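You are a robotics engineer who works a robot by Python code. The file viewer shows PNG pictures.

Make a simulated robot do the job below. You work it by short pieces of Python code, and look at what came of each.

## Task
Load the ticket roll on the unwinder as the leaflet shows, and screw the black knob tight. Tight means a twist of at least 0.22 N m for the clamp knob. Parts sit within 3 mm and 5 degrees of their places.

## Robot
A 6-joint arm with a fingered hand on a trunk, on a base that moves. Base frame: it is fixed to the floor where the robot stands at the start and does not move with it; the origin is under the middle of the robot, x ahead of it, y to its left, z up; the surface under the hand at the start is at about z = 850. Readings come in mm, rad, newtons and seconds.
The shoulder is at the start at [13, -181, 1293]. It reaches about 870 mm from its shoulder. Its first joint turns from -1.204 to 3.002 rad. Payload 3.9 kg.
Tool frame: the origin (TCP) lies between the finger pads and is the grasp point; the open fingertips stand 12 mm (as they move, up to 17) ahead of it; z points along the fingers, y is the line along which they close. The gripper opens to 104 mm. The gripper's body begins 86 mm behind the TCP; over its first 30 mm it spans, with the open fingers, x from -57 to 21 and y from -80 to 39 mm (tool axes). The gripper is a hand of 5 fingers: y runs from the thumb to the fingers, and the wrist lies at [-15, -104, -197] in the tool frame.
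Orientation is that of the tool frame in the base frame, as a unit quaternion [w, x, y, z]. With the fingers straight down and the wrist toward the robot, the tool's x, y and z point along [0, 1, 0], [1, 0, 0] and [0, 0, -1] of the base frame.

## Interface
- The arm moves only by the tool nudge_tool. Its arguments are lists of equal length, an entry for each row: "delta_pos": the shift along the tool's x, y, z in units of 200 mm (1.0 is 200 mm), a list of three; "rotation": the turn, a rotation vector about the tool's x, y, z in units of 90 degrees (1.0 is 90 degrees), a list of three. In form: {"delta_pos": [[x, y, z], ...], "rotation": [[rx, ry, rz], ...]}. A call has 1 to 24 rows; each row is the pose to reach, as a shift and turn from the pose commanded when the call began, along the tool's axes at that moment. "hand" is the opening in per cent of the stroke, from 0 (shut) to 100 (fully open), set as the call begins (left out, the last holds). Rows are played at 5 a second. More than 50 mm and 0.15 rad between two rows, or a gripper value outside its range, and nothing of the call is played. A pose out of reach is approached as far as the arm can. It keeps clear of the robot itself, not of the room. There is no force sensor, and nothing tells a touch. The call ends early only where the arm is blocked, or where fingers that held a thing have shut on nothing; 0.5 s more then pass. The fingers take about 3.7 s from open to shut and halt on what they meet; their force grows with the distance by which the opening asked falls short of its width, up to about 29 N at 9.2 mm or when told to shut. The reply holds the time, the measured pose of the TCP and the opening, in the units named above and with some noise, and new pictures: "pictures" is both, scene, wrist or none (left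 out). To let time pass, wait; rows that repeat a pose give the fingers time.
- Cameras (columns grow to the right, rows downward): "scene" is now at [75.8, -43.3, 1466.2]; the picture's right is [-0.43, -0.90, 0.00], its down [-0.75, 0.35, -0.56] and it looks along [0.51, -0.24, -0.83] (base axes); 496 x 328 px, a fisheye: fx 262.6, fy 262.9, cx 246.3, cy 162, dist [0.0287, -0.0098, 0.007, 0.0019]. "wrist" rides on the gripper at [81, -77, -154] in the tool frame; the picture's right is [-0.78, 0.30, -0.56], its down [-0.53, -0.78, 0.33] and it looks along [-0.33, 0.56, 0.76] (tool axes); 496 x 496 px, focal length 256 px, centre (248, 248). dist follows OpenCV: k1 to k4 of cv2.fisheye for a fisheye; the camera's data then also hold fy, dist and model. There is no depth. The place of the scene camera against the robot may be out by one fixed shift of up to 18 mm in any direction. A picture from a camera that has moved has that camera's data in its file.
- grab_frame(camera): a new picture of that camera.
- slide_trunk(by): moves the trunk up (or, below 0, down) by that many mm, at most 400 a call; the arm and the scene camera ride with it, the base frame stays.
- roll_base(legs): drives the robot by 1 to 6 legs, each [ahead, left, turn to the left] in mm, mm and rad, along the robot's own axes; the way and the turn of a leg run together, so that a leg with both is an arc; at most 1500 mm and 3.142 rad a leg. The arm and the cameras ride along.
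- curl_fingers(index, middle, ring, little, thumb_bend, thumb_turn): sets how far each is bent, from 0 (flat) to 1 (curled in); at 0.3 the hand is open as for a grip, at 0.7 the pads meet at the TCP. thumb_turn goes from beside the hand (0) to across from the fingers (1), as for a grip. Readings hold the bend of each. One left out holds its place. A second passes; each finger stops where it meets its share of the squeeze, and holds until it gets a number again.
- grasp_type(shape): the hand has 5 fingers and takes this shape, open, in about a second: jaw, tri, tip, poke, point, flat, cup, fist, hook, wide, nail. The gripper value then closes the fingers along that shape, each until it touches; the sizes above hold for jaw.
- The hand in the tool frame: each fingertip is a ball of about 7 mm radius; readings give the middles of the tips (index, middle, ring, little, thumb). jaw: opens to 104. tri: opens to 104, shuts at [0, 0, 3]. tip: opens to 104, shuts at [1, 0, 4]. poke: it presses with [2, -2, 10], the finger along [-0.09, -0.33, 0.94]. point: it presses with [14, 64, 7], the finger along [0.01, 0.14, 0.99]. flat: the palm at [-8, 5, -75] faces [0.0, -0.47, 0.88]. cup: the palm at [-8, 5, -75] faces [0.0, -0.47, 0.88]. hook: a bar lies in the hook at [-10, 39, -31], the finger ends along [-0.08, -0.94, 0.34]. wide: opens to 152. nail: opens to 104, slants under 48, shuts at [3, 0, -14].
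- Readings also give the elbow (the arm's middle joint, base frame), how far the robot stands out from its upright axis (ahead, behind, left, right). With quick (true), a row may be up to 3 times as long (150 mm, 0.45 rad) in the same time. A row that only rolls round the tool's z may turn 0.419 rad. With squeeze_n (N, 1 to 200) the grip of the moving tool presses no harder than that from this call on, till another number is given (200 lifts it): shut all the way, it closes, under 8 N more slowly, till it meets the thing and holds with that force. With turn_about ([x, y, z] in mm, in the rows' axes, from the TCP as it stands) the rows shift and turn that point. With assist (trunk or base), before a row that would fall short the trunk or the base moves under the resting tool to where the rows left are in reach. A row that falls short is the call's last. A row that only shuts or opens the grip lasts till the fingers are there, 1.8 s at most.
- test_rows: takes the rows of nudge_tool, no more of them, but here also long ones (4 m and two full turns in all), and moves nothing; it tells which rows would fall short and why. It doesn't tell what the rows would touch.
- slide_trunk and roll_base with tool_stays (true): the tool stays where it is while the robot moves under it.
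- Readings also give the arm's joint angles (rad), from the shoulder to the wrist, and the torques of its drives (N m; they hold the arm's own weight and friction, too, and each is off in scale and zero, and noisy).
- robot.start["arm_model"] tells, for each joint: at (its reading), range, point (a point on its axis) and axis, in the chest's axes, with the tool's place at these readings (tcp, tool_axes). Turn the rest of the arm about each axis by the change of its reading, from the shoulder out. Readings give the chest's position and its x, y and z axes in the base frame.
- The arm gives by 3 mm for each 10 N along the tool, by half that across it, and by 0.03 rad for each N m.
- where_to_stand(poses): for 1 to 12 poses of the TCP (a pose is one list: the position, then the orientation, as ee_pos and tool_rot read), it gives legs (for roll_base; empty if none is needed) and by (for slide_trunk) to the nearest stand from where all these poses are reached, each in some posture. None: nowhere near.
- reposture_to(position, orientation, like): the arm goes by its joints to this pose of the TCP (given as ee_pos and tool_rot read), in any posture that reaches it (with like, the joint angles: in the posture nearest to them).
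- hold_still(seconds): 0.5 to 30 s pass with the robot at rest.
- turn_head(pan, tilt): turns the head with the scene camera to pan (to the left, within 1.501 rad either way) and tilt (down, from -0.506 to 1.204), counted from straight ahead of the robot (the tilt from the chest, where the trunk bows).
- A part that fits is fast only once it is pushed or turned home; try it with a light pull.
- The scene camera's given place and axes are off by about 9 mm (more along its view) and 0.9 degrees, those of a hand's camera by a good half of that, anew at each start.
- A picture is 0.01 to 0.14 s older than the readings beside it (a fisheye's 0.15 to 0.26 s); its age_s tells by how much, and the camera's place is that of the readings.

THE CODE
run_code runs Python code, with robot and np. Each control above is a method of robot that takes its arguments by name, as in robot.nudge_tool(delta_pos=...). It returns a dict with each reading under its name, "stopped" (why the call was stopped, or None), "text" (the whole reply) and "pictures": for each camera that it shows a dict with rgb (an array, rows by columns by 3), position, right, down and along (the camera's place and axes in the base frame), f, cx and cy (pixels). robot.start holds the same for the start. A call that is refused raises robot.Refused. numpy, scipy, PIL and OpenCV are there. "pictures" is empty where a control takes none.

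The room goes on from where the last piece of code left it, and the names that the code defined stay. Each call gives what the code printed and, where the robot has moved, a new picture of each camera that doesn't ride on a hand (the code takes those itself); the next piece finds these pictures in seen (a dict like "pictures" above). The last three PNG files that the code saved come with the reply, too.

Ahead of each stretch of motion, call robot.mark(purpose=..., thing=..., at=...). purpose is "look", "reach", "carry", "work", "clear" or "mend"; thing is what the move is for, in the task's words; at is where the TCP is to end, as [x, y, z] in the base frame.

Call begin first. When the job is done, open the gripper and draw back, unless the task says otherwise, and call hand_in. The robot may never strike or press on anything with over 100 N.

Request:
begin()

```text
The code runs in /workdir/runs/start0.
time: 0.0
ee_pos: [356.1, -268.2, 1206.2]
tool_rot: [-0.001, 0.707, 0.707, 0.0]
gripper_width: 103.9
shape: jaw
bend: [0.3, 0.3, 0.3, 0.3, 0.3, 0.97]
fingertips: [[6.0, 58.0, 3.1], [-10.7, 58.1, 4.5], [-28.7, 58.7, -0.2], [-43.4, 56.4, -18.9], [0.0, -58.5, 2.0]]
joint angles: [0.161, 2.164, 0.0, 2.22, -1.431, 0.827, -2.391]
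joint torques: [6.14, 9.51, -0.14, -3.95, 0.34, -0.62, 0.0]
elbow: [18.1, -457.1, 1480.8]
trunk travel left (down, up): [-396.0, 61.0]
robot x, y, heading: [-0.4, 0.2, 0.0]
stands out: [432.0, 284.0, 284.0, 541.0]
chest position: [-26.8, -5.8, 1292.9]
chest axes: [[0.9999, 0.0, -0.011], [0.0, 1.0, 0.0034], [0.011, -0.0034, 0.9999]]
head pan, tilt: [-0.443, 0.962]
at 0 s; pictures: scene
```

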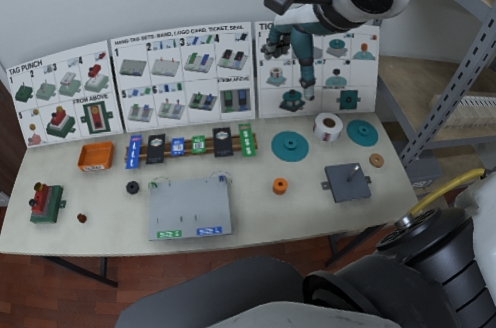

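```python
from PIL import Image
import json
print({k:v for k,v in robot.start.items() if k not in('pictures','text')})
def save(p,name,scale=2,box=None):
    im=Image.fromarray(np.asarray(p['rgb']).astype('uint8'))
    if box: im=im.crop(box)
    im=im.resize((int(im.width*scale),int(im.height*scale)),Image.BICUBIC)
    im.save(name)
s=robot.grab_frame(camera='scene'); w=robot.grab_frame(camera='wrist')
S0=s['pictures']['scene'];W0=w['pictures']['wrist']
print({k:v for k,v in S0.items() if k!='rgb'});print({k:v for k,v in W0.items() if k!='rgb'})
save(S0,'s.png',3);save(S0,'s2.png',6,(240,10,420,220));save(W0,'w.png',2)
```

```text
{'stopped': None, 'time': 0.0, 'ee_pos': [356.1, -268.2, 1206.2], 'tool_rot': [-0.001, 0.707, 0.707, 0.0], 'gripper_width': 103.9, 'shape': 'jaw', 'bend': [0.3, 0.3, 0.3, 0.3, 0.3, 0.97], 'fingertips': [[6.0, 58.0, 3.1], [-10.7, 58.1, 4.5], [-28.7, 58.7, -0.2], [-43.4, 56.4, -18.9], [0.0, -58.5, 2.0]], 'joint angles': [0.161, 2.164, 0.0, 2.22, -1.431, 0.827, -2.391], 'joint torques': [6.14, 9.51, -0.14, -3.95, 0.34, -0.62, 0.0], 'elbow': [18.1, -457.1, 1480.8], 'trunk travel left (down, up)': [-396.0, 61.0], 'robot x, y, heading': [-0.4, 0.2, 0.0], 'stands out': [432.0, 284.0, 284.0, 541.0], 'chest position': [-26.8, -5.8, 1292.9], 'chest axes': [[0.9999, 0.0, -0.011], [0.0, 1.0, 0.0034], [0.011, -0.0034, 0.9999]], 'head pan, tilt': [-0.443, 0.962], 'arm_model': {'at': [0.1597, 2.16491, 0.0, 2.22041, -1.43187, 0.82764, -2.3918], 'range': [[-1.15192, 2.96706], [-0.40143, 2.56563], [0.0, 0.0], [0.03491, 2.51327], [-2.86234, 2.86234], [-2.00713, 2.00713], [-3.00197, 3.00197]], 'point': [[40.1, -107.2, 1.4], [40.1, -176.9, 1.7], [31.3, -259.0, 56.8], [40.1, -450.5, 190.2], [137.3, -421.6, 186.0], [277.1, -273.4, 116.9], [310.7, -273.7, 73.4]], 'axis':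 [[0.0, -1.0, 0.0034], [-0.9873, -0.0005, -0.159], [0.0, 0.0, 0.0], [-0.1317, 0.5625, 0.8162], [0.84, 0.5005, -0.2094], [-0.5395, 0.7296, -0.4203], [0.6108, -0.0045, -0.7918]], 'slides': [False, False, False, False, False, False, False], 'tcp': [383.8, -259.6, -79.2], 'tool_axes': [[0.0001, 1.0, -0.0056], [0.9999, -0.0001, 0.0112], [0.0112, -0.0056, -0.9999]]}}
{'position': array([  75.8,  -43.3, 1466.2]), 'right': array([-0.4281, -0.9037,  0.0017]), 'down': array([-0.7471,  0.3529, -0.5632]), 'along': array([ 0.5084, -0.2424, -0.8263]), 'f': 262.6, 'cx': 246.3, 'cy': 162.0, 'fy': 262.9, 'dist': array([ 0.0287, -0.0098,  0.007 ,  0.0019]), 'model': 'fisheye', 'age_s': 0.204}
{'position': array([ 278.1, -186.6, 1358.1]), 'right': array([ 0.2959, -0.7769,  0.5557]), 'down': array([-0.776 , -0.5348, -0.3344]), 'along': array([ 0.557 , -0.3322, -0.7612]), 'f': 256.2, 'cx': 248.0, 'cy': 248.0, 'age_s': 0.038}
at 0 s; pictures: s.png, s2.png, w.png
```

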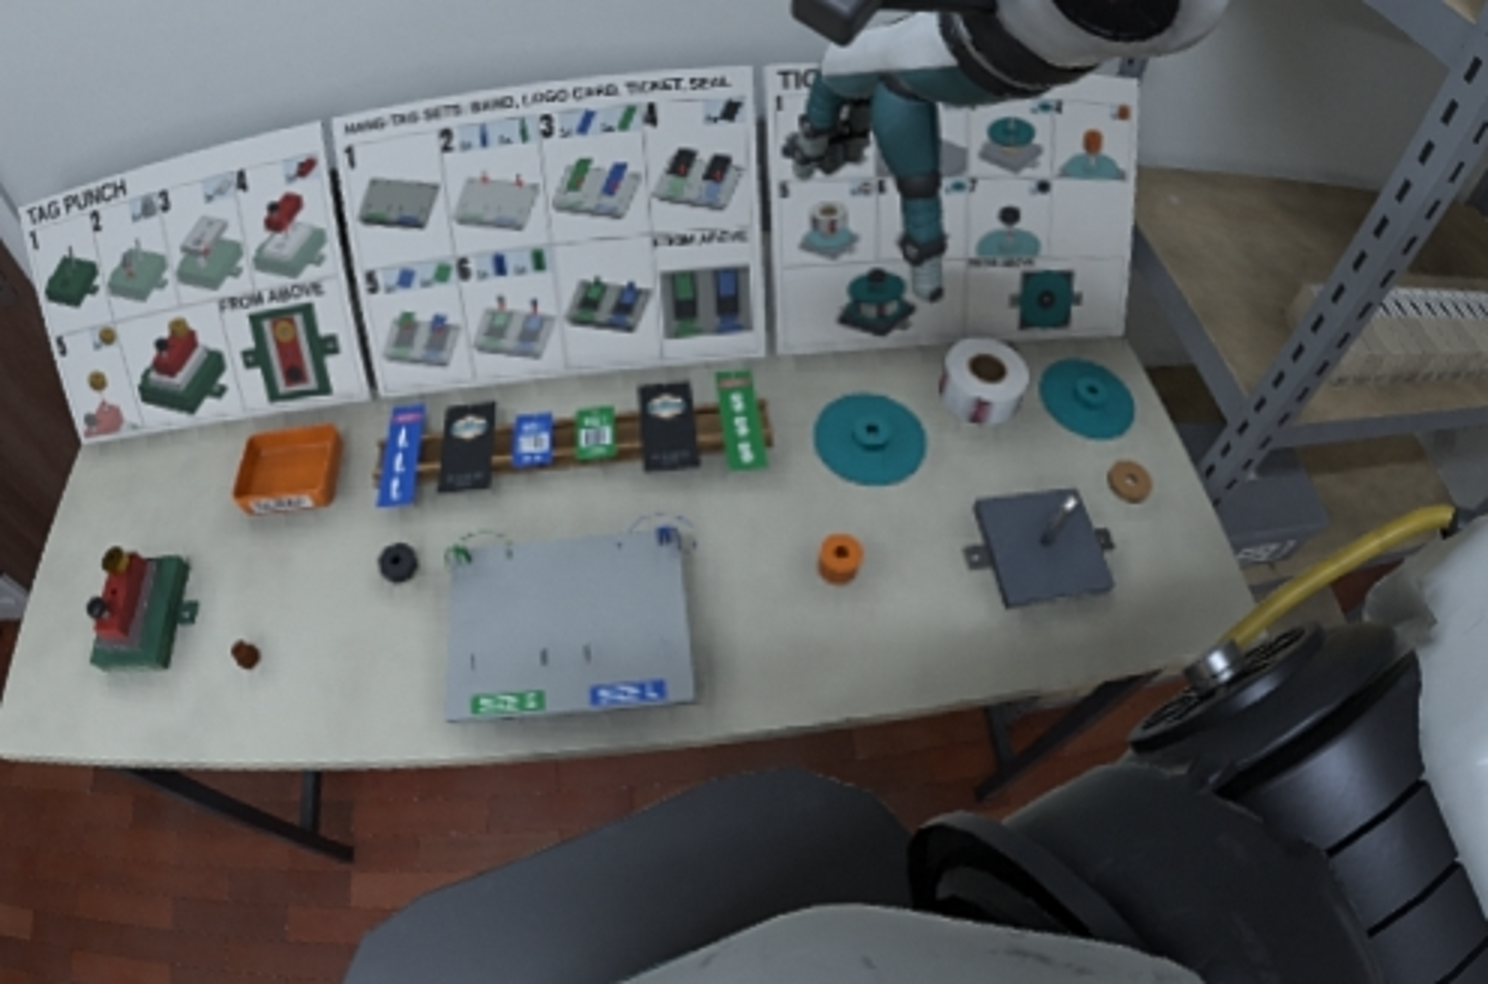

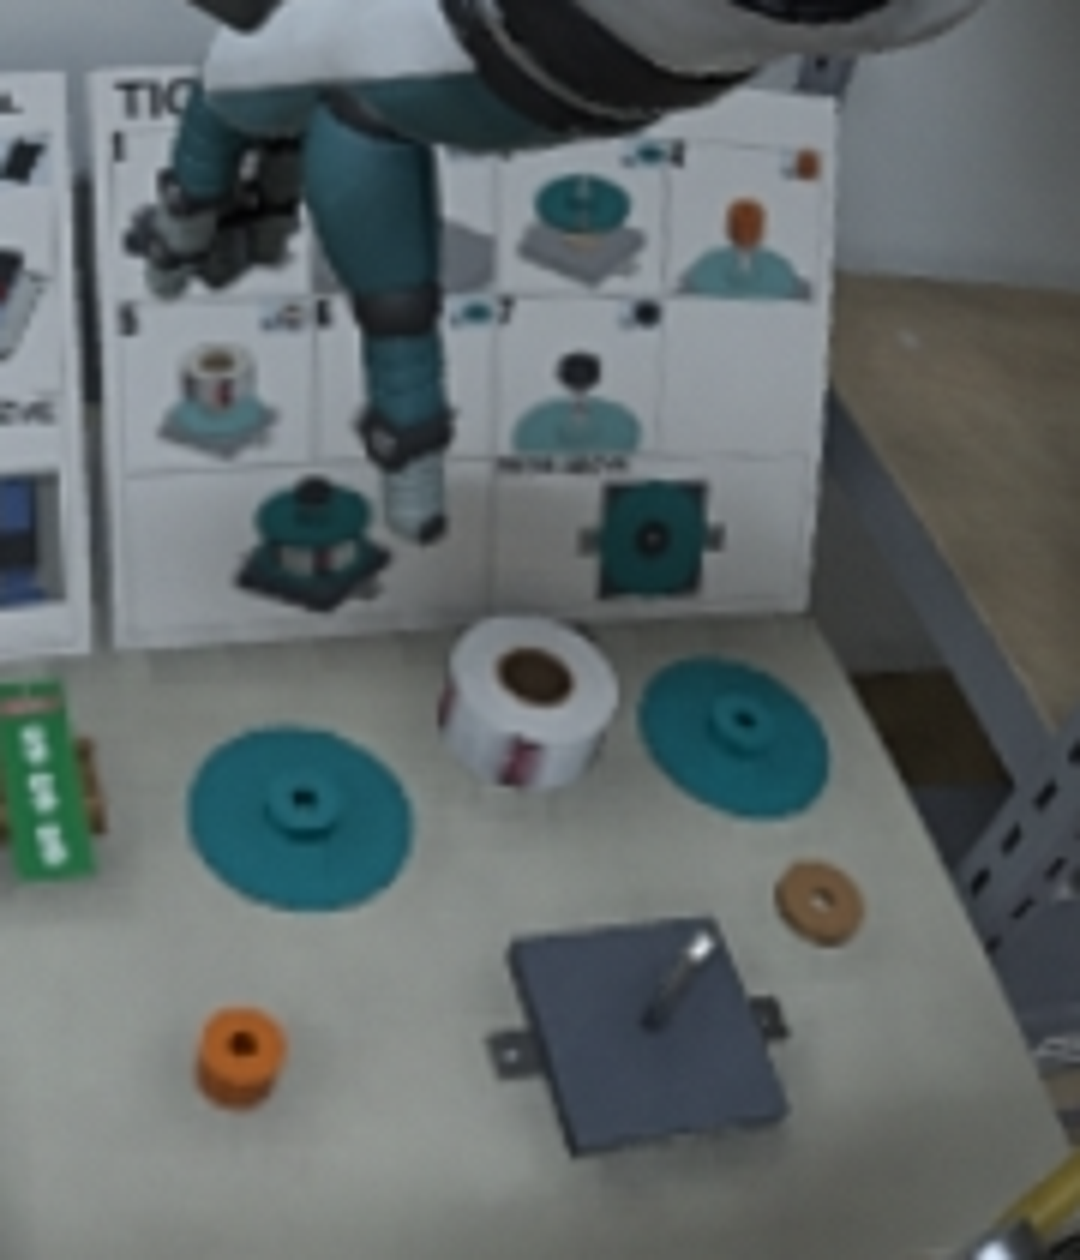

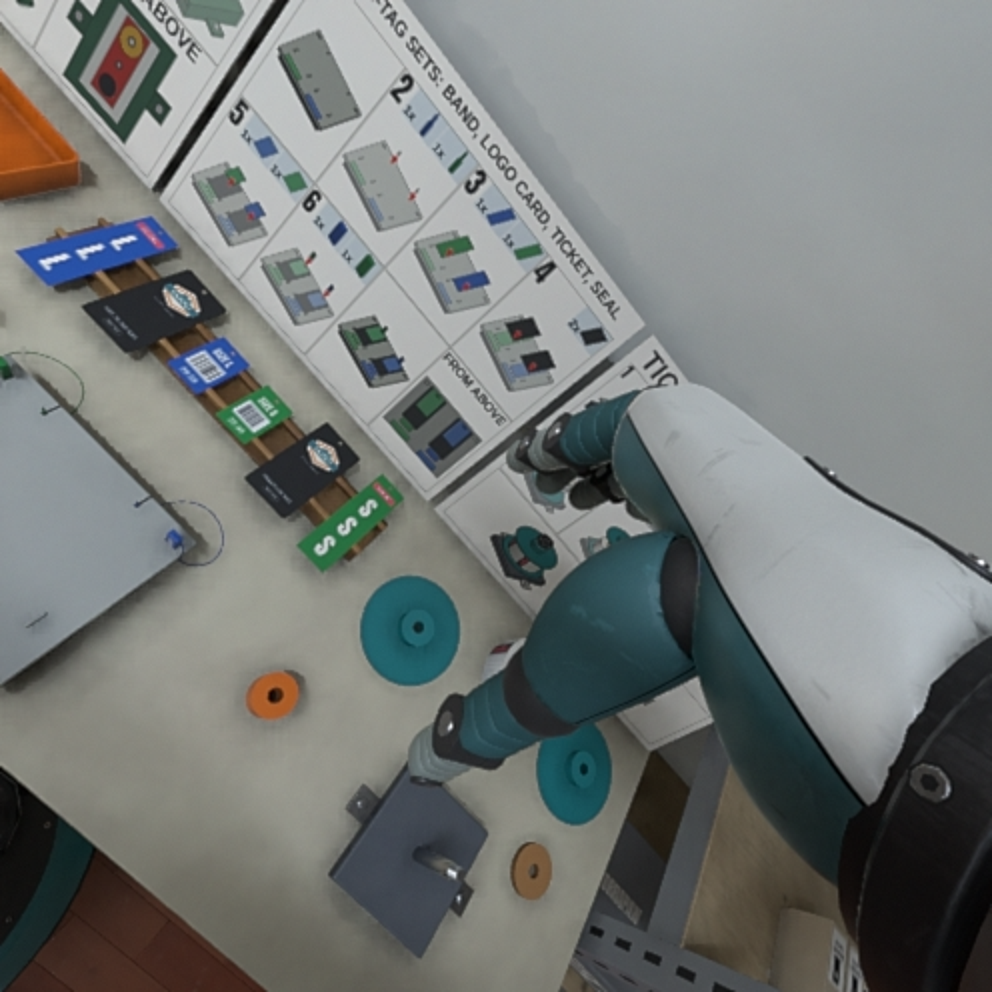

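```python
import cv2
from scipy.spatial.transform import Rotation as Rot
np.set_printoptions(precision=2,suppress=True,linewidth=150)
def camR(p): return np.stack([p['right'],p['down'],p['along']],1)
def ray(p,u,v):
    if p.get('model')=='fisheye':
        K=np.array([[p['f'],0,p['cx']],[0,p['fy'],p['cy']],[0,0,1.]])
        xy=cv2.fisheye.undistortPoints(np.array([[[u,v]]],float),K,np.array(p['dist'],float))[0,0]
    else: xy=[(u-p['cx'])/p['f'],(v-p['cy'])/p['f']]
    d=camR(p)@np.array([xy[0],xy[1],1.]); return d/np.linalg.norm(d)
def onz(p,u,v,z):
    d=ray(p,u,v);o=np.array(p['position']);return o+d*(z-o[2])/d[2]
def proj(p,X):
    X=np.atleast_2d(np.array(X,float)); c=(X-p['position'])@np.linalg.inv(camR(p)).T
    if p.get('model')=='fisheye':
        r=np.hypot(c[:,0],c[:,1]);th=np.arctan2(r,c[:,2]);k=p['dist']
        td=th*(1+k[0]*th**2+k[1]*th**4+k[2]*th**6+k[3]*th**8)
        return np.stack([p['cx']+p['f']*td*c[:,0]/r,p['cy']+p['fy']*td*c[:,1]/r],1)
    return np.stack([p['cx']+p['f']*c[:,0]/c[:,2],p['cy']+p['f']*c[:,1]/c[:,2]],1)
def tri(obs):
    A=np.zeros((3,3));b=np.zeros(3)
    for p,u,v in obs:
        d=ray(p,u,v);M=np.eye(3)-np.outer(d,d);A+=M;b+=M@p['position']
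    X=np.linalg.solve(A,b)
    return X,[np.linalg.norm(np.cross(X-p['position'],ray(p,u,v))) for p,u,v in obs]
def sc(x,y): return (240+(x+.5)/6-.5,10+(y+.5)/6-.5)
pts={'discL':(sc(303,799),(418,627)),'discR':(sc(744,719),(584,769)),'core':(sc(242,1044),(275,695)),'washer':(sc(821,900),(533,871)),'pinbase':(sc(653,1020),(421,854)),'pintop':(sc(703,942),(455,873)),
'c1':(sc(575,1153),(331,874)),'c2':(sc(787,1115),(419,955)),'c3':(sc(712,917),(487,833))}
for k,(a,b) in pts.items():
    b=(b[0]/2-.25,b[1]/2-.25)
    print(k,tri([(S0,*a),(W0,*b)]),onz(S0,*a,855),onz(W0,*b,855))
for k,a in {'knob':(397/3,560/3),'roll':sc(535,676),'brown':(245/3,655/3),'leafL':sc(115,648),'leafR':sc(808,612),'front1':(100/3,765/3),'front2':(1100/3,690/3),'right':(1240/3,585/3)}.items(): print(k,onz(S0,*a,850),onz(S0,*a,880))
```

```text
discL (array([ 440.83, -361.42,  881.03]), [np.float64(4.465892920220883), np.float64(4.465892920220559)]) [ 458.84 -371.14  855.  ] [ 447.71 -375.3   855.  ]
discR (array([ 386.96, -602.69,  886.74]), [np.float64(1.7503866316967898), np.float64(1.7503866316970516)]) [ 403.72 -630.82  855.  ] [ 394.22 -633.16  855.  ]
core (array([ 334.33, -267.45,  884.71]), [np.float64(4.966416089481449), np.float64(4.966416089481581)]) [ 349.96 -274.24  855.  ] [ 335.25 -277.14  855.  ]
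washer (array([ 284.  , -577.33,  870.  ]), [np.float64(2.0417456462548444), np.float64(2.041745646254865)]) [ 289.19 -588.02  855.  ] [ 283.79 -591.99  855.  ]
pinbase (array([ 266.69, -446.95,  876.9 ]), [np.float64(3.490322744514819), np.float64(3.490322744514678)]) [ 274.34 -457.8   855.  ] [ 265.01 -462.76  855.  ]
pintop (array([ 264.33, -442.25,  947.46]), [np.float64(2.522468349782201), np.float64(2.5224683497822182)]) [ 298.18 -509.77  855.  ] [ 260.33 -503.33  855.  ]
c1 (array([ 233.14, -382.8 ,  859.92]), [np.float64(3.2600478344931747), np.float64(3.260047834493021)]) [ 235.31 -382.08  855.  ] [ 231.36 -388.03  855.  ]
c2 (array([ 200.04, -484.12,  863.37]), [np.float64(1.911990778031778), np.float64(1.9119907780318433)]) [ 202.08 -487.93  855.  ] [ 198.04 -491.34  855.  ]
c3 (array([ 298.88, -508.12,  878.3 ]), [np.float64(2.0200846411955222), np.float64(2.0200846411955133)]) [ 307.85 -523.97  855.  ] [ 299.37 -526.2   855.  ]
knob [516.39 103.55 850.  ] [494.94  96.4  880.  ]
roll [ 482.08 -538.55  850.  ] [ 462.3  -514.44  880.  ]
brown [479.6  276.73 850.  ] [459.94 261.15 880.  ]
leafL [ 595.09 -335.16  850.  ] [ 569.81 -320.95  880.  ]
leafR [ 456.5  -738.26  850.  ] [ 437.96 -704.42  880.  ]
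front1 [424.49 464.51 850.  ] [407.51 439.78 880.  ]
front2 [ 127.25 -416.07  850.  ] [ 124.75 -397.92  880.  ]
right [ 134.73 -623.5   850.  ] [ 131.86 -595.25  880.  ]
at 0 s; pictures: none, as the robot has not moved
```

```python
from scipy.optimize import least_squares
AM=robot.start['arm_model']
def fk(q,chest=None,cax=None,full=False):
    chest=np.array(robot.start['chest position'] if chest is None else chest);C=np.array(robot.start['chest axes'] if cax is None else cax).T
    R=np.eye(3);t=np.zeros(3);P=[]
    for i in range(7):
        a=np.array(AM['axis'][i]);p=np.array(AM['point'][i]);P.append(chest+C@(R@p+t))
        if i==2: continue
        Ri=Rot.from_rotvec(a/np.linalg.norm(a)*(q[i]-AM['at'][i])).as_matrix()
        t=t+R@(p-Ri@p);R=R@Ri
    X=chest+C@(R@np.array(AM['tcp'])+t);RR=C@R@np.array(AM['tool_axes']).T
    return (X,RR,np.array(P)) if full else (X,RR)
R0=np.array([[0,1,0],[1,0,0],[0,0,-1.]]).T
def Ry(yaw): return Rot.from_euler('z',yaw,degrees=True).as_matrix()@R0
idx=[0,1,3,4,5,6];lo=np.array(AM['range'])[idx,0];hi=np.array(AM['range'])[idx,1]
def ik(X,R,q0,chest=None):
    def f(v):
        q=np.zeros(7);q[idx]=v;x,r=fk(q,chest);return np.r_[x-X,300*Rot.from_matrix(r@R.T).as_rotvec()]
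    s=least_squares(f,np.clip(np.array(q0)[idx],lo+1e-4,hi-1e-4),bounds=(lo,hi),max_nfev=40);q=np.zeros(7);q[idx]=s.x;return q,np.linalg.norm(s.fun)
q0=np.array(robot.start['joint angles']);print(fk(q0))
for dz in (0,-150):
  ch=np.array(robot.start['chest position'])+[0,0,dz]
  for nm,X in {'washer':[284,-585,865],'pin':[266,-450,950],'knob':[505,100,870]}.items():
    for sg in (1,-1):
      q=q0.copy()
      for yaw in range(0 if sg>0 else 30,151,30):
        q,e=ik(np.array(X),Ry(sg*yaw),q,ch)
        if e<2: print(dz,nm,sg*yaw,q,round(e,1),fk(q,ch,full=True)[2][3])
def avg(cam,n=6):
    ps=[robot.grab_frame(camera=cam) for i in range(n)]
    p=dict(ps[0]['pictures'][cam]);p['rgb']=np.mean([a['pictures'][cam]['rgb'] for a in ps],0).round().astype('uint8')
    for k in('position','right','down','along'): p[k]=np.mean([a['pictures'][cam][k] for a in ps],0)
    return p
print(w.keys(),w['text'])
for i in range(3):
    a=robot.grab_frame(camera='wrist')['pictures']['wrist'];print(a['position'],a['along']*100)
S0=avg('scene');W0=avg('wrist')
save(S0,'s2.png',8,(250,15,385,125));save(W0,'w.png',5,(110,250,320,490))
```

```text
(array([ 356.35, -264.84, 1209.14]), array([[ 0.,  1.,  0.],
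       [ 1., -0.,  0.],
       [ 0.,  0., -1.]]))
0 washer -90 [-0.99  1.97  0.    1.57 -2.12  0.83 -0.82] 0.0 [ 136.64 -488.09 1337.55]
0 washer -120 [-1.15  2.13  0.    1.37 -1.57  0.89 -0.71] 1.9 [ 187.35 -462.53 1336.19]
0 pin -90 [-0.53  1.78  0.    2.11 -2.21  1.45 -0.76] 0.5 [  74.24 -506.41 1337.1 ]
0 pin -120 [-0.81  2.19  0.    1.9  -1.68  1.2  -0.34] 0.0 [ 173.95 -452.02 1403.41]
0 pin -150 [-0.87  2.2   0.    1.7  -1.3   1.24 -0.2 ] 0.0 [ 182.07 -450.83 1393.72]
-150 washer -150 [-0.63  1.96  0.    1.35 -1.47  1.53 -0.64] 0.0 [ 112.62 -488.57 1227.12]
-150 pin -120 [-0.09  1.83  0.    2.02 -1.75  1.9  -0.63] 0.0 [  51.97 -502.3  1225.77]
-150 pin -150 [-0.31  2.02  0.    1.81 -1.38  1.78 -0.27] 0.0 [  87.11 -480.92 1270.1 ]
dict_keys(['stopped', 'text', 'taken', 'pictures']) taken
[ 278.1 -186.6 1358.1] [ 55.7  -33.22 -76.12]
[ 278.1 -186.6 1358.1] [ 55.7  -33.22 -76.12]
[ 278.1 -186.6 1358.1] [ 55.7  -33.22 -76.12]
at 0 s; pictures: s2.png, w.png
```

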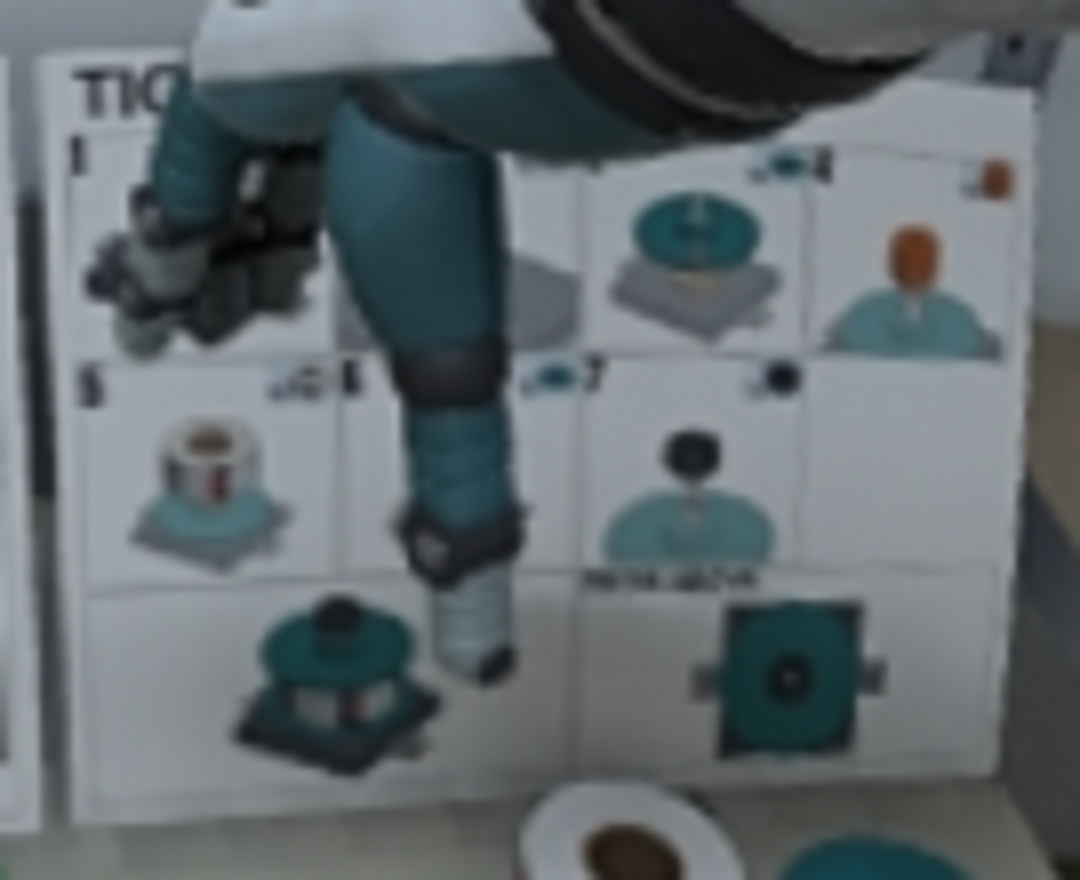

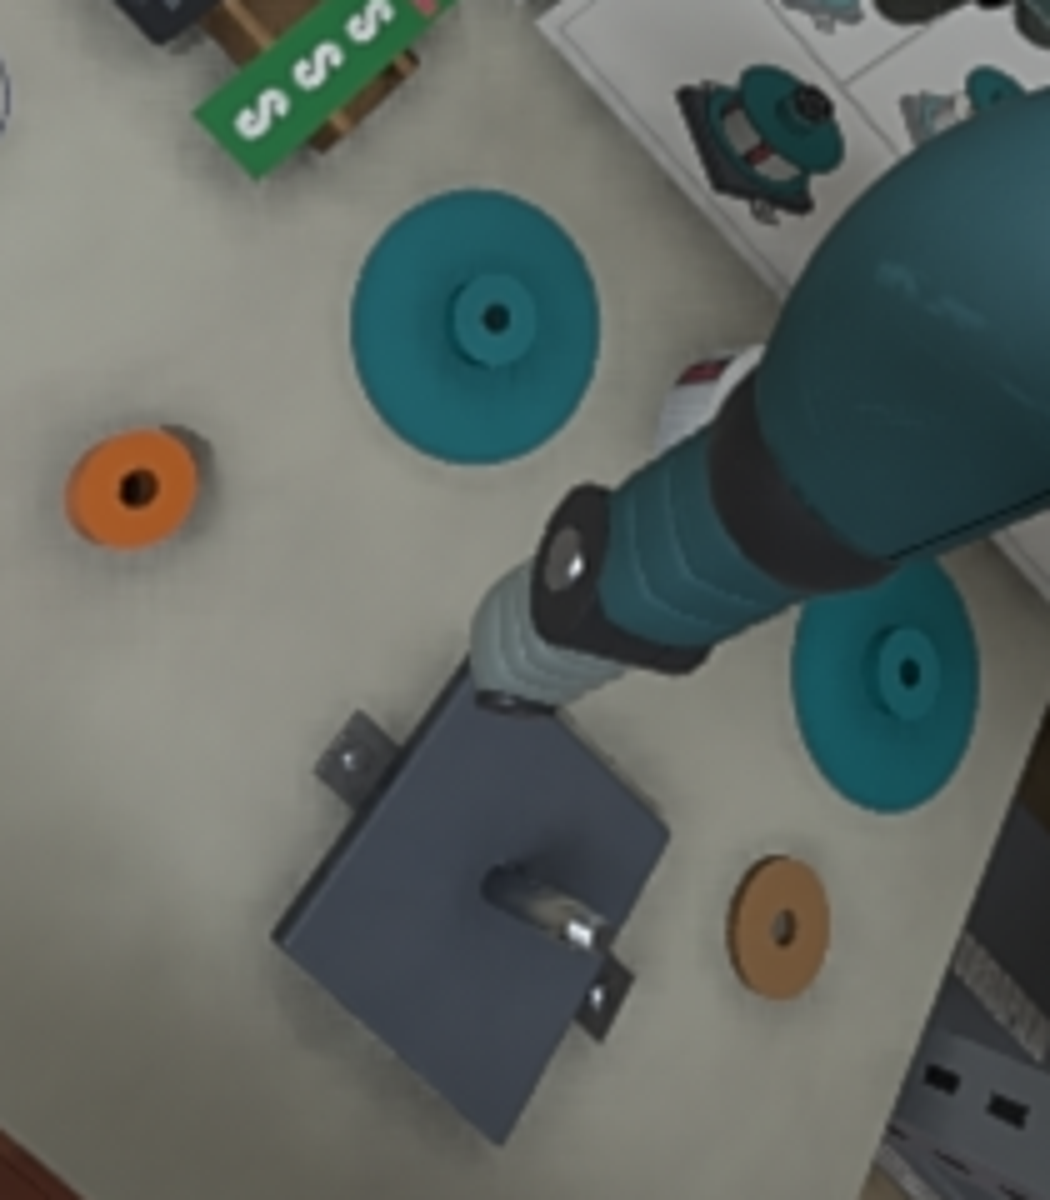

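```python
AX=np.array(AM['axis']);AX[idx]/=np.linalg.norm(AX[idx],axis=1)[:,None];PT=np.array(AM['point']);AT=np.array(AM['at']);TA=Rot.from_matrix(np.array(AM['tool_axes']).T).as_matrix();TC=np.array(AM['tcp'])
def rod(a,t):
    K=np.array([[0,-a[2],a[1]],[a[2],0,-a[0]],[-a[1],a[0],0]]);return np.eye(3)+np.sin(t)*K+(1-np.cos(t))*K@K
def fkc(q):
    R=np.eye(3);t=np.zeros(3);P=[];A=[]
    for i in idx:
        P.append(R@PT[i]+t);A.append(R@AX[i]);Ri=rod(AX[i],q[i]-AT[i]);t=t+R@(PT[i]-Ri@PT[i]);R=R@Ri
    return R@TC+t,R@TA,np.array(P),np.array(A)
CH0=np.array(robot.start['chest position']);CA0=np.array(robot.start['chest axes']).T
def ik(X,R,q0,ch=CH0,CA=CA0,it=60):
    Xc=CA.T@(np.array(X)-ch);Rc=CA.T@R;q=np.array(q0,float).copy()
    for k in range(it):
        x,r,P,A=fkc(q);e=np.r_[Xc-x,250*cv2.Rodrigues(Rc@r.T)[0].ravel()];n=np.linalg.norm(e)
        if n<.2: break
        J=np.vstack([np.cross(A,x-P).T,250*A.T]);d=np.linalg.solve(J.T@J+np.eye(6)*(20+n*2),J.T@e)
        d*=min(1,.4/np.abs(d).max());q[idx]=np.clip(q[idx]+d,lo,hi)
    return q,n
rng=np.random.default_rng(0)
def ikall(X,R,ch=CH0,CA=CA0,n=14):
    out=[]
    for i in range(n):
        q=np.zeros(7);q[idx]=rng.uniform(lo,hi)
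        if i==0:q=q0
        q,e=ik(X,R,q,ch,CA)
        if e<1 and not any(np.abs(q-o).max()<.05 for o in out): out.append(q)
    return out
import time;t=time.time()
for dz in (0,-150):
  ch=CH0+[0,0,dz]
  for nm,X in {'washer':[284,-585,865],'pin':[266,-450,950],'knob':[505,100,870]}.items():
      for yaw in range(-120,91,30):
        print(dz,nm,yaw,[q[idx] for q in ikall(X,Ry(yaw),ch,n=8)])
print(time.time()-t)
```

```text
0 washer -120 [array([-0.09,  1.14,  1.46, -2.58,  1.7 , -1.14]), array([-0.11,  0.84,  1.65,  0.29, -1.85,  2.09])]
0 washer -90 [array([-0.45,  1.42,  1.61, -2.43,  1.24, -1.25]), array([-0.5 ,  1.13,  1.84,  0.39, -1.42,  2.01])]
0 washer -60 []
0 washer -30 []
0 washer 0 []
0 washer 30 []
0 washer 60 [array([-0.19,  1.28,  1.15,  2.06, -1.27, -1.67])]
0 washer 90 [array([ 0.43,  1.02,  0.36, -1.84,  1.82,  0.57]), array([ 0.28,  1.04,  0.92,  1.54, -1.82, -2.08])]
0 pin -120 [array([-0.81,  2.19,  1.9 , -1.68,  1.2 , -0.34])]
0 pin -90 [array([-0.53,  1.78,  2.11, -2.21,  1.45, -0.76])]
0 pin -60 []
0 pin -30 []
0 pin 0 []
0 pin 30 []
0 pin 60 []
0 pin 90 []
0 knob -120 []
0 knob -90 []
0 knob -60 []
0 knob -30 []
0 knob 0 []
0 knob 30 []
0 knob 60 []
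0 knob 90 [array([ 0.65, -0.24,  0.94, -2.7 ,  1.5 ,  1.7 ])]
-150 washer -120 []
-150 washer -90 []
-150 washer -60 []
-150 washer -30 []
-150 washer 0 []
-150 washer 30 []
-150 washer 60 []
-150 washer 90 [array([-0.73,  1.72,  0.89, -0.51,  1.58,  0.69]), array([ 0.2 ,  1.3 ,  0.78, -1.41,  1.94,  0.9 ])]
-150 pin -120 [array([-0.09,  1.83,  2.02, -1.75,  1.89, -0.63])]
-150 pin -90 []
-150 pin -60 []
-150 pin -30 []
-150 pin 0 []
-150 pin 30 []
-150 pin 60 []
-150 pin 90 []
-150 knob -120 []
-150 knob -90 []
-150 knob -60 []
-150 knob -30 []
-150 knob 0 []
-150 knob 30 []
-150 knob 60 []
-150 knob 90 []
3.364210367202759
at 0 s; pictures: none, as the robot has not moved
```

```python
def quat(R):
    q=Rot.from_matrix(R).as_quat();return [float(q[3]),float(q[0]),float(q[1]),float(q[2])]
def unq(q): return Rot.from_quat([q[1],q[2],q[3],q[0]]).as_matrix()
def rows(poses,X0,Rc):
    return dict(delta_pos=[(Rc.T@(np.array(X)-X0)/200).tolist() for X,R in poses],rotation=[(Rot.from_matrix(Rc.T@R).as_rotvec()/(np.pi/2)).tolist() for X,R in poses])
X0=np.array(robot.start['ee_pos'])
for nm,X in {'washer':[284,-585,865],'pin':[266,-450,950],'knob':[505,100,870]}.items():
    for yaw in (-60,-20,20):
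        r=robot.test_rows(**rows([(X,Ry(yaw))],X0,R0));print(nm,yaw,r['text'])
        print('   ',robot.where_to_stand(poses=[list(X)+quat(Ry(yaw))])['text'])
        print('   ',[q[idx] for q in ikall(X,Ry(yaw),n=60)],ik(X,Ry(yaw),q0,it=300))
```

```text
washer -60 would fall short: row 1 (row 1: the arm can't take that pose from this posture; short by 430.0 mm and 0.96 rad; the last pose is in reach with the trunk moved by 50.0 mm; with assist the robot looks for a place from which the rows are in reach)
fingertips at the last pose, as now bent (base frame): [[318.0, -630.0, 863.0], [304.0, -639.0, 862.0], [289.0, -648.0, 866.0], [275.0, -653.0, 885.0], [255.0, -531.0, 864.0]]
    legs: [[-75.0, 0.0, 0.0]]
by: 0.0
    [] (array([-0.68,  1.55,  0.  ,  1.65, -2.4 ,  0.77, -1.5 ]), np.float64(59.126821887719345))
washer -20 would fall short: row 1 (row 1: the arm can't take that pose from this posture; short by 436.0 mm and 0.332 rad; no clear posture reaches the last pose from here; it does with the base -71.0 mm ahead and 71.0 to the left; it does with the tool turned by [0.175, 0.489, 0.0] rad about the base axes; with assist the robot looks for a place from which the rows are in reach)
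fingertips at the last pose, as now bent (base frame): [[341.0, -597.0, 863.0], [336.0, -613.0, 862.0], [330.0, -629.0, 866.0], [323.0, -642.0, 885.0], [229.0, -562.0, 864.0]]
    legs: [[-75.0, 0.0, 0.0]]
by: 0.0
    [] (array([-0.96,  1.75,  0.  ,  1.35, -2.46, -0.01, -1.79]), np.float64(49.82517673828884))
washer 20 would fall short: row 1 (row 1: the arm can't take that pose from this posture; short by 440.0 mm and 0.332 rad; the last pose is in reach with the trunk moved by 50.0 mm; with assist the robot looks for a place from which the rows are in reach)
fingertips at the last pose, as now bent (base frame): [[337.0, -557.0, 863.0], [343.0, -573.0, 862.0], [349.0, -589.0, 866.0], [352.0, -603.0, 885.0], [229.0, -603.0, 864.0]]
    legs: [[-75.0, -75.0, 0.0]]
by: 0.0
    [] (array([-0.39,  1.23,  0.  ,  0.9 , -0.83,  0.86, -3.  ]), np.float64(421.38882929095354))
pin -60 would fall short: row 1 (row 1: the arm can't take that pose from this posture; short by 280.0 mm and 0.908 rad; no clear posture reaches the last pose from here; it does with the base -100.0 mm ahead and 0.0 to the left; it does with the tool turned by [-0.244, 0.07, 0.0] rad about the base axes; with assist the robot looks for a place from which the rows are in reach)
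fingertips at the last pose, as now bent (base frame): [[300.0, -495.0, 948.0], [286.0, -504.0, 947.0], [271.0, -513.0, 951.0], [257.0, -518.0, 970.0], [237.0, -396.0, 949.0]]
    legs: [[-75.0, 0.0, 0.0]]
by: 0.0
    [] (array([-0.58,  1.75,  0.  ,  2.23, -2.4 ,  1.26, -1.09]), np.float64(66.95564281401766))
pin -20 would fall short: row 1 (row 1: the arm can't take that pose from this posture; short by 291.0 mm and 0.314 rad; no clear posture reaches the last pose from here; it does with the base -200.0 mm ahead and 0.0 to the left; with assist the robot looks for a place from which the rows are in reach)
fingertips at the last pose, as now bent (base frame): [[323.0, -462.0, 948.0], [318.0, -478.0, 947.0], [312.0, -494.0, 951.0], [305.0, -507.0, 970.0], [211.0, -427.0, 949.0]]
    legs: [[-150.0, 0.0, 0.0]]
by: 0.0
    [] (array([-0.75,  1.99,  0.  ,  2.2 , -2.43,  0.73, -1.51]), np.float64(127.86496214080353))
pin 20 would fall short: row 1 (row 1: the arm can't take that pose from this posture; short by 298.0 mm and 0.314 rad; no clear posture reaches the last pose from here; it does with the base -141.0 mm ahead and 141.0 to the left; with assist the robot looks for a place from which the rows are in reach)
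fingertips at the last pose, as now bent (base frame): [[319.0, -422.0, 948.0], [325.0, -438.0, 947.0], [331.0, -454.0, 951.0], [334.0, -468.0, 970.0], [211.0, -468.0, 949.0]]
    legs: [[-150.0, 0.0, 0.0]]
by: 0.0
    [] (array([-0.86,  1.91,  0.  ,  1.86, -2.86,  0.05, -1.34]), np.float64(122.2678292356543))
knob -60 would fall short: row 1 (row 1: joint 2 at its end (1 is at the shoulder); short by 474.0 mm and 0.96 rad; no clear posture reaches the last pose from here; it does with the base 0.0 mm ahead and 300.0 to the left; with assist the robot looks for a place from which the rows are in reach)
fingertips at the last pose, as now bent (base frame): [[539.0, 55.0, 869.0], [525.0, 46.0, 867.0], [510.0, 37.0, 871.0], [496.0, 32.0, 890.0], [476.0, 154.0, 870.0]]
    legs: [[0.0, 75.0, 0.0], [0.0, 0.0, 0.524]]
by: 0.0
    [] (array([-1.15,  2.57,  0.  ,  2.06,  0.86, -0.15, -1.67]), np.float64(616.5239622534551))
knob -20 would fall short: row 1 (row 1: joint 2 at its end (1 is at the shoulder); short by 466.0 mm and 0.314 rad; no clear posture reaches the last pose from here; it does with the base 0.0 mm ahead and 200.0 to the left; with assist the robot looks for a place from which the rows are in reach)
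fingertips at the last pose, as now bent (base frame): [[562.0, 88.0, 869.0], [557.0, 72.0, 868.0], [551.0, 56.0, 872.0], [544.0, 43.0, 891.0], [450.0, 123.0, 869.0]]
    legs: [[0.0, 0.0, 0.524]]
by: 0.0
    [] (array([-1.15,  2.57,  0.  ,  2.19,  0.44, -0.75, -1.92]), np.float64(604.2434353874366))
knob 20 would fall short: row 1 (row 1: joint 2 at its end (1 is at the shoulder); short by 455.0 mm and 0.297 rad; no clear posture reaches the last pose from here; it does with the base 0.0 mm ahead and 200.0 to the left; with assist the robot looks for a place from which the rows are in reach)
fingertips at the last pose, as now bent (base frame): [[558.0, 128.0, 869.0], [564.0, 112.0, 868.0], [570.0, 96.0, 872.0], [574.0, 82.0, 891.0], [450.0, 82.0, 869.0]]
    legs: [[0.0, 225.0, 0.0]]
by: 0.0
    [] (array([-1.15,  2.57,  0.  ,  2.03, -0.08, -0.95, -2.79]), np.float64(468.81088198185586))
at 0 s; pictures: scene
```

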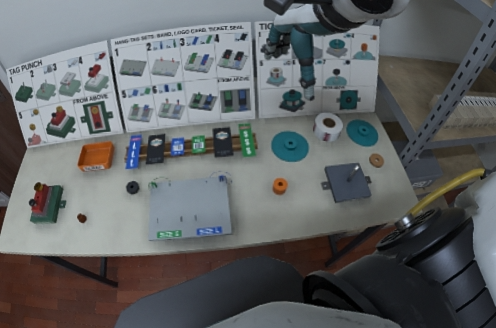

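```python
def vline(obs):
    A=[];b=[]
    for p,u,v in obs:
        d=ray(p,u,v)[:2];d/=np.linalg.norm(d);n=np.array([-d[1],d[0]]);A.append(n);b.append(n@p['position'][:2]);print(np.degrees(np.arctan2(d[1],d[0])))
    return np.linalg.lstsq(np.array(A),np.array(b),rcond=None)[0]
print(vline([(S0,1215/3,450/3),(S0,1400/3,150/3),(W0,595/2,912/2),(W0,700/2,953/2)]))
print(vline([(S0,1250/3,475/3),(S0,1450/3,180/3),(W0,575/2,962/2),(W0,640/2,990/2)]))
for u,v in [(645,755),(563,985)]: print(onz(W0,u/2,v/2,850))
print(fkc(np.zeros(7)))
# solutions in chest frame
I3=np.eye(3);Z=np.zeros(3)
for X in ([500,-300,-350],[550,-250,-300],[550,-350,-250],[450,-250,-420]):
    print(X)
    for q in ikall(X,R0,Z,I3,n=80):
        x,r,P,A=fkc(q);print('  ',q[idx],'elbow',P[2],'w5',P[3],'ax6',A[4])
```

```text
-73.82072150404704
-73.37945145861619
-90.99000344682129
-90.88585332143043
[ 269.63 -701.76]
-77.75947741613288
-77.21293468858987
-96.27068967371004
-95.78319101115372
[ 223.11 -706.68]
[ 443.89 -734.23  850.  ]
[ 205.05 -662.68  850.  ]
(array([   4.79, -226.47, -852.5 ]), array([[-0. ,  0.8, -0.6],
       [ 1. , -0. , -0. ],
       [-0. , -0.6, -0.8]]), array([[  40.1 , -107.2 ,    1.4 ],
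       [  40.11, -176.9 ,    1.7 ],
       [  69.94, -177.97, -329.21],
       [  40.06, -178.32, -426.2 ],
       [  40.06, -240.76, -632.07],
       [  40.07, -240.88, -687.04]]), array([[ 0., -1.,  0.],
       [-1.,  0.,  0.],
       [-0., -1.,  0.],
       [ 0., -0., -1.],
       [ 0., -1.,  0.],
       [ 0., -0., -1.]]))
[500, -300, -350]
   [ 0.17  0.34  2.01  0.3  -1.51  0.14] elbow [ 121.42 -288.44 -300.52] w5 [ 218.28 -283.61 -270.57] ax6 [ 0.12 -0.99  0.09]
   [ 0.18  0.75  1.81 -2.45  1.28 -2.97] elbow [ 112.15 -404.33 -229.54] w5 [ 212.68 -408.79 -216.26] ax6 [-0.13  0.99 -0.1 ]
   [-1.    2.33  1.91 -0.15 -0.4   2.47] elbow [ 248.58 -415.96  100.65] w5 [ 300.65 -412.94   13.58] ax6 [0.5  0.78 0.37]
[550, -250, -300]
   [ 0.42  0.1   1.9   0.1  -1.67  0.03] elbow [ 200.61 -210.83 -287.21] w5 [ 292.18 -210.42 -243.44] ax6 [ 0.03 -1.    0.02]
[550, -350, -250]
   [-0.76  2.35  1.6  -0.93  0.14 -3.  ] elbow [ 222.24 -411.14  151.22] w5 [ 306.27 -430.26   97.62] ax6 [-0.11  0.99 -0.09]
   [-0.74  2.29  1.9   0.61 -0.25  1.71] elbow [ 208.23 -425.77  143.82] w5 [ 281.95 -423.43   74.1 ] ax6 [0.79 0.14 0.6 ]
   [ 0.47  0.5   1.88  0.49 -1.67  0.15] elbow [ 198.56 -335.27 -243.64] w5 [ 288.5  -334.52 -196.63] ax6 [ 0.12 -0.99  0.09]
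[450, -250, -420]
   [-0.04  0.12  2.06  0.1  -1.37  0.06] elbow [  56.29 -217.48 -327.67] w5 [ 156.69 -215.19 -312.99] ax6 [ 0.05 -1.    0.04]
   [-0.04  0.62  1.93 -2.63  1.19 -2.92] elbow [  60.   -371.07 -267.17] w5 [ 161.42 -367.53 -265.97] ax6 [-0.18  0.98 -0.13]
at 0 s; pictures: none, as the robot has not moved
```

```python
qn=np.array([0.17,0.34,0,2.01,0.3,-1.51,0.14])
def yawrange(X):
    q,e=ik(X,R0,qn,Z,I3)
    y0=0
    if e>1:
        for y0 in(-30,30,-60,60):
            q,e=ik(X,Ry(y0),qn,Z,I3)
            if e<1: break
        else: return None
    res=[]
    for sg in(-1,1):
        qq=q;y=y0
        while abs(y)<200:
            q2,e=ik(X,Ry(y+sg*5),qq,Z,I3,it=25)
            if e>1 or np.abs(q2-qq).max()>.4: break
            y+=sg*5;qq=q2
        res.append(y)
    return res
for z in(-430,-330,-280):
    print('z',z)
    for x in(300,350,400,450,500,550,600,650):
        print(x,' '.join('%12s'%str(yawrange([x,y,z])) for y in(50,-25,-100,-175,-250,-325,-400,-475,-550)))
```

```text
z -430
300         None         None     [45, 85]     [0, 105]  [-115, 120]    [-105, 5]  [-105, -35]         None    [50, 115]
350         None         None     [35, 85]    [-5, 100]  [-115, 110]  [-110, 115]  [-105, -10]  [-115, -40]    [25, 105]
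400         None         None     [30, 90]    [-15, 95]  [-115, 105]  [-110, 110]  [-110, 110]  [-120, 105]   [-150, 85]
450         None    [60, 100]     [20, 95]   [-30, 100]  [-115, 100]  [-115, 105]  [-120, 105]  [-140, 105]   [-155, 60]
500         None    [50, 115]    [10, 105]  [-120, 105]  [-120, 105]  [-125, 105]  [-170, 110]   [-150, 75]   [-130, 40]
550         None    [35, 130]   [-10, 135]  [-145, 135]  [-150, 120]  [-145, 100]   [-135, 75]   [-125, 50]   [-105, 25]
600     [55, 95]    [20, 100]   [-45, 100]  [-110, 100]   [-115, 90]   [-115, 70]   [-110, 55]    [-95, 30]     [-80, 0]
650     [35, 65]      [0, 75]    [-70, 75]    [-80, 70]    [-85, 60]    [-85, 45]    [-80, 30]     [-65, 5]         None
z -330
300         None         None         None         None         None   [-80, -55]         None         None         None
350         None         None         None     [50, 95]   [-95, -15]   [-80, -20]   [-70, -55]         None         None
400         None         None         None      [0, 85]   [-95, 100]     [-85, 5]   [-80, -30]   [-90, -55]     [40, 85]
450         None         None     [30, 60]    [-15, 80]    [-95, 90]    [-90, 95]    [-90, 95]  [-100, -20]     [10, 80]
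500         None     [60, 75]     [20, 75]    [-30, 80]    [-95, 85]    [-95, 90]   [-100, 90]   [-115, 90]   [-150, 60]
550         None     [45, 95]      [5, 85]   [-100, 85]   [-105, 90]   [-110, 90]  [-120, 100]   [-140, 70]   [-125, 40]
600         None    [30, 120]   [-10, 120]  [-130, 120]  [-135, 105]   [-130, 90]   [-125, 70]   [-115, 45]   [-100, 20]
650     [50, 85]     [15, 90]    [-90, 90]   [-100, 85]   [-105, 75]   [-105, 65]    [-95, 45]    [-85, 25]   [-65, -10]
z -280
300         None         None         None         None         None         None         None         None         None
350         None         None         None         None   [-55, -30]         None         None         None         None
400         None         None         None      [0, 80]   [-85, 100]   [-55, -10]   [-60, -45]         None     [50, 80]
450         None         None         None    [-10, 70]    [-85, 90]    [-70, 90]   [-70, -15]   [-80, -40]     [25, 75]
500         None         None     [25, 50]    [-25, 70]    [-85, 80]    [-85, 85]    [-85, 80]   [-100, 75]   [-155, 65]
550         None     [50, 75]     [10, 70]    [-90, 75]    [-90, 80]    [-95, 80]   [-105, 80]   [-145, 75]   [-130, 45]
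600         None    [35, 125]     [-5, 90]   [-100, 85]   [-105, 85]   [-115, 95]   [-130, 75]   [-120, 50]   [-105, 25]
650     [50, 90]     [20, 95]    [-40, 95]   [-105, 90]   [-110, 80]   [-105, 70]   [-100, 50]    [-90, 30]     [-75, 0]
at 0 s; pictures: none, as the robot has not moved
```

```python
print('leaflet top',tri([(S0,765/3,67/3),(W0,655/2,335/2)]),'bottom',tri([(S0,777/3,353/3),(W0,436/2,508/2)]))
hd=np.radians(-19);Rb=Rot.from_euler('z',hd).as_matrix();B=np.array([-45,15,0])
ch=B+Rb@CH0;CA=Rb@CA0
parts={'pin':[266,-445,1010],'pinlow':[266,-445,880],'washer':[284,-580,866],'washerhi':[284,-580,980],'discR':[387,-603,875],'discL':[441,-361,875],'core':[334,-267,875],'corehi':[334,-267,980],'roll':[450,-500,890]}
for k,X in parts.items():
    Xc=CA.T@(np.array(X)-ch);print(k,Xc,yawrange(Xc))
Xe=np.array([290,-430,1030]);qe,e=ik(Xe,Ry(-49),qn,ch,CA);print(qe,e)
for s in np.linspace(0,1,11):
    x,r,P,A=fkc(q0+(qe-q0)*s);print(round(s,1),'tcp',ch+CA@x,'z',CA@r[:,2],'elb',ch+CA@P[2],'wr',ch+CA@P[4])
```

```text
leaflet top (array([ 867.53, -453.85, 1039.99]), [np.float64(1.1320920592937713), np.float64(1.1320920592937982)]) bottom (array([ 581.21, -333.8 ,  861.83]), [np.float64(4.8661854758170175), np.float64(4.866185475817046)])
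pin [ 473.68 -328.85 -276.58] [-75, 85]
pinlow [ 475.11 -329.29 -406.57] [-115, 100]
washer [ 536.23 -451.12 -419.48] [-135, 70]
washerhi [ 534.98 -450.74 -305.49] [-115, 90]
discR [ 641.   -439.31 -409.37] [-85, 25]
discL [ 613.27 -192.91 -410.51] [-110, 95]
core [ 481.51 -138.87 -412.14] [-10, 95]
corehi [ 480.36 -138.51 -307.15] [5, 65]
roll [ 666.86 -321.36 -394.48] [-85, 45]
[ 0.38  0.15  0.    2.09 -0.17 -1.88  0.41] 0.039057078117374355
0.0 tcp [ 205.71 -351.42 1209.14] z [ 0. -0. -1.] elb [-179.47 -422.15 1480.86] wr [ 101.73 -331.36 1406.14]
0.1 tcp [ 262.79 -284.21 1259.2 ] z [ 0.33  0.51 -0.8 ] elb [-184.08 -453.83 1423.08] wr [ 100.17 -345.87 1399.84]
0.2 tcp [ 294.59 -258.49 1349.25] z [ 0.54  0.8  -0.26] elb [-181.37 -474.95 1360.66] wr [ 100.03 -360.71 1390.81]
0.3 tcp [ 297.66 -288.48 1442.92] z [0.55 0.74 0.38] elb [-171.31 -484.7  1296.26] wr [ 101.83 -375.19 1378.43]
0.4 tcp [ 279.27 -366.87 1502.42] z [0.41 0.34 0.85] elb [-154.3  -482.69 1232.62] wr [ 106.21 -388.3  1362.37]
0.5 tcp [ 253.64 -467.81 1503.  ] z [ 0.2  -0.24  0.95] elb [-131.09 -468.97 1172.42] wr [ 113.83 -398.7  1342.67]
0.6 tcp [ 235.29 -557.22 1441.25] z [ 0.02 -0.76  0.66] elb [-102.83 -444.04 1118.15] wr [ 125.24 -404.91 1319.91]
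0.7 tcp [ 232.96 -605.42 1334.43] z [-0.06 -0.99  0.11] elb [ -70.94 -408.81 1072.03] wr [ 140.79 -405.43 1295.19]
0.8 tcp [ 246.77 -596.86 1211.83] z [-0.05 -0.88 -0.47] elb [ -37.07 -364.57 1035.92] wr [ 160.48 -398.89 1270.11]
0.9 tcp [ 269.36 -533.2  1103.36] z [-0.01 -0.5  -0.87] elb [  -3.05 -312.96 1011.2 ] wr [ 183.87 -384.27 1246.71]
1.0 tcp [ 289.95 -430.01 1030.03] z [ 0. -0. -1.] elb [  29.28 -255.89  998.77] wr [ 210.07 -361.03 1227.25]
at 0 s; pictures: none, as the robot has not moved
```

```python
Rt0=unq(robot.start['tool_rot'])
HE_R=Rt0.T@camR(W0);HE_t=Rt0.T@(W0['position']-X0);print(HE_R,HE_t)
def wcam(X,R):
    M=R@HE_R;return dict(position=np.array(X)+R@HE_t,right=M[:,0],down=M[:,1],along=M[:,2],f=256.2,cx=248.,cy=248.)
BL=np.array([581,-334,858.]);TL=np.array([867,-440,1040.]);BR=np.array([444,-734,858.]);TR=BR+TL-BL
for z in(-260,-230):
  for yaw in(-10,-20,-30,-40):
    X=ch+CA@np.array([530,-340,z]);c=wcam(X,Ry(yaw-19))
    q,e=ik(X,Ry(yaw-19),qn,ch,CA)
    print(z,yaw,X,proj(c,[BL,TL,TR,BR,[266,-445,945]]).round().tolist(),q[idx],round(e,1))
```

```text
[[-0.78 -0.54 -0.33]
 [ 0.3  -0.78  0.56]
 [-0.56  0.33  0.76]] [  81.81  -78.21 -151.67]
-260 -10 [ 315.74 -474.   1025.94] [[59.0, 111.0], [185.0, -126.0], [378.0, 87.0], [303.0, 245.0], [175.0, 373.0]] [ 0.4   0.43  1.98  0.31 -1.71  0.29] 0.0
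-260 -20 [ 315.74 -474.   1025.94] [[7.0, 115.0], [101.0, -200.0], [348.0, 47.0], [289.0, 223.0], [186.0, 377.0]] [ 0.42  0.34  1.96  0.12 -1.75  0.37] 0.0
-260 -30 [ 315.74 -474.   1025.94] [[-52.0, 128.0], [-25.0, -302.0], [313.0, 4.0], [273.0, 203.0], [197.0, 378.0]] [ 0.44  0.26  1.92 -0.05 -1.79  0.46] 0.0
-260 -40 [ 315.74 -474.   1025.94] [[-118.0, 153.0], [-242.0, -467.0], [270.0, -42.0], [255.0, 184.0], [207.0, 377.0]] [ 0.47  0.19  1.87 -0.22 -1.81  0.55] 0.1
-230 -10 [ 316.02 -474.21 1055.94] [[58.0, 128.0], [177.0, -95.0], [364.0, 98.0], [292.0, 250.0], [164.0, 372.0]] [ 0.46  0.44  2.    0.33 -1.79  0.3 ] 0.0
-230 -20 [ 316.02 -474.21 1055.94] [[11.0, 134.0], [98.0, -157.0], [335.0, 61.0], [279.0, 229.0], [174.0, 375.0]] [ 0.48  0.34  1.98  0.14 -1.83  0.37] 0.0
-230 -30 [ 316.02 -474.21 1055.94] [[-43.0, 147.0], [-17.0, -239.0], [301.0, 21.0], [264.0, 210.0], [184.0, 377.0]] [ 0.51  0.26  1.94 -0.05 -1.87  0.44] 0.0
-230 -40 [ 316.02 -474.21 1055.94] [[-102.0, 172.0], [-204.0, -360.0], [259.0, -21.0], [246.0, 192.0], [194.0, 376.0]] [ 0.54  0.19  1.89 -0.22 -1.89  0.52] 0.1
at 0 s; pictures: none, as the robot has not moved
```

```python
Xe=CH0+CA0@np.array([530,-340,-240]);qe,e=ik(Xe,Ry(-15),qn);print(Xe,qe,e)
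robot.mark(purpose='reach',thing='brake washer of the unwinder',at=Xe.round().tolist())
try:
    r=robot.reposture_to(position=Xe.tolist(),orientation=quat(Ry(-15)),like=qe.tolist());print(r['text']);last=r
    W1=avg('wrist');S1=avg('scene');save(W1,'w.png',2)
except robot.Refused as ex: print('refused',ex)
```

```text
[ 500.51 -344.98 1045.94] [ 0.45  0.39  0.    1.99  0.23 -1.79  0.33] 0.0016863934672859025
time: 7.2
ee_pos: [500.1, -343.9, 1046.1]
tool_rot: [0.0, 0.795, 0.607, 0.0]
gripper_width: 103.9
shape: jaw
bend: [0.3, 0.3, 0.3, 0.3, 0.3, 0.97]
fingertips: [[6.0, 58.0, 3.1], [-10.7, 58.1, 4.5], [-28.7, 58.7, -0.2], [-43.4, 56.4, -18.9], [0.0, -58.5, 2.0]]
joint angles: [0.457, 0.375, 0.0, 1.99, 0.213, -1.799, 0.328]
joint torques: [13.91, 4.97, -0.23, 5.4, -0.87, 0.64, -0.07]
elbow: [174.8, -303.3, 1026.6]
trunk travel left (down, up): [-396.0, 61.0]
robot x, y, heading: [-0.4, 0.2, 0.0]
stands out: [574.0, 284.0, 284.0, 411.0]
chest position: [-25.3, -3.0, 1291.6]
chest axes: [[0.9999, 0.0001, -0.0122], [0.0, 1.0, 0.0029], [0.0122, -0.0029, 0.9999]]
head pan, tilt: [-0.443, 0.962]
at 7 s; pictures: scene, w.png
```

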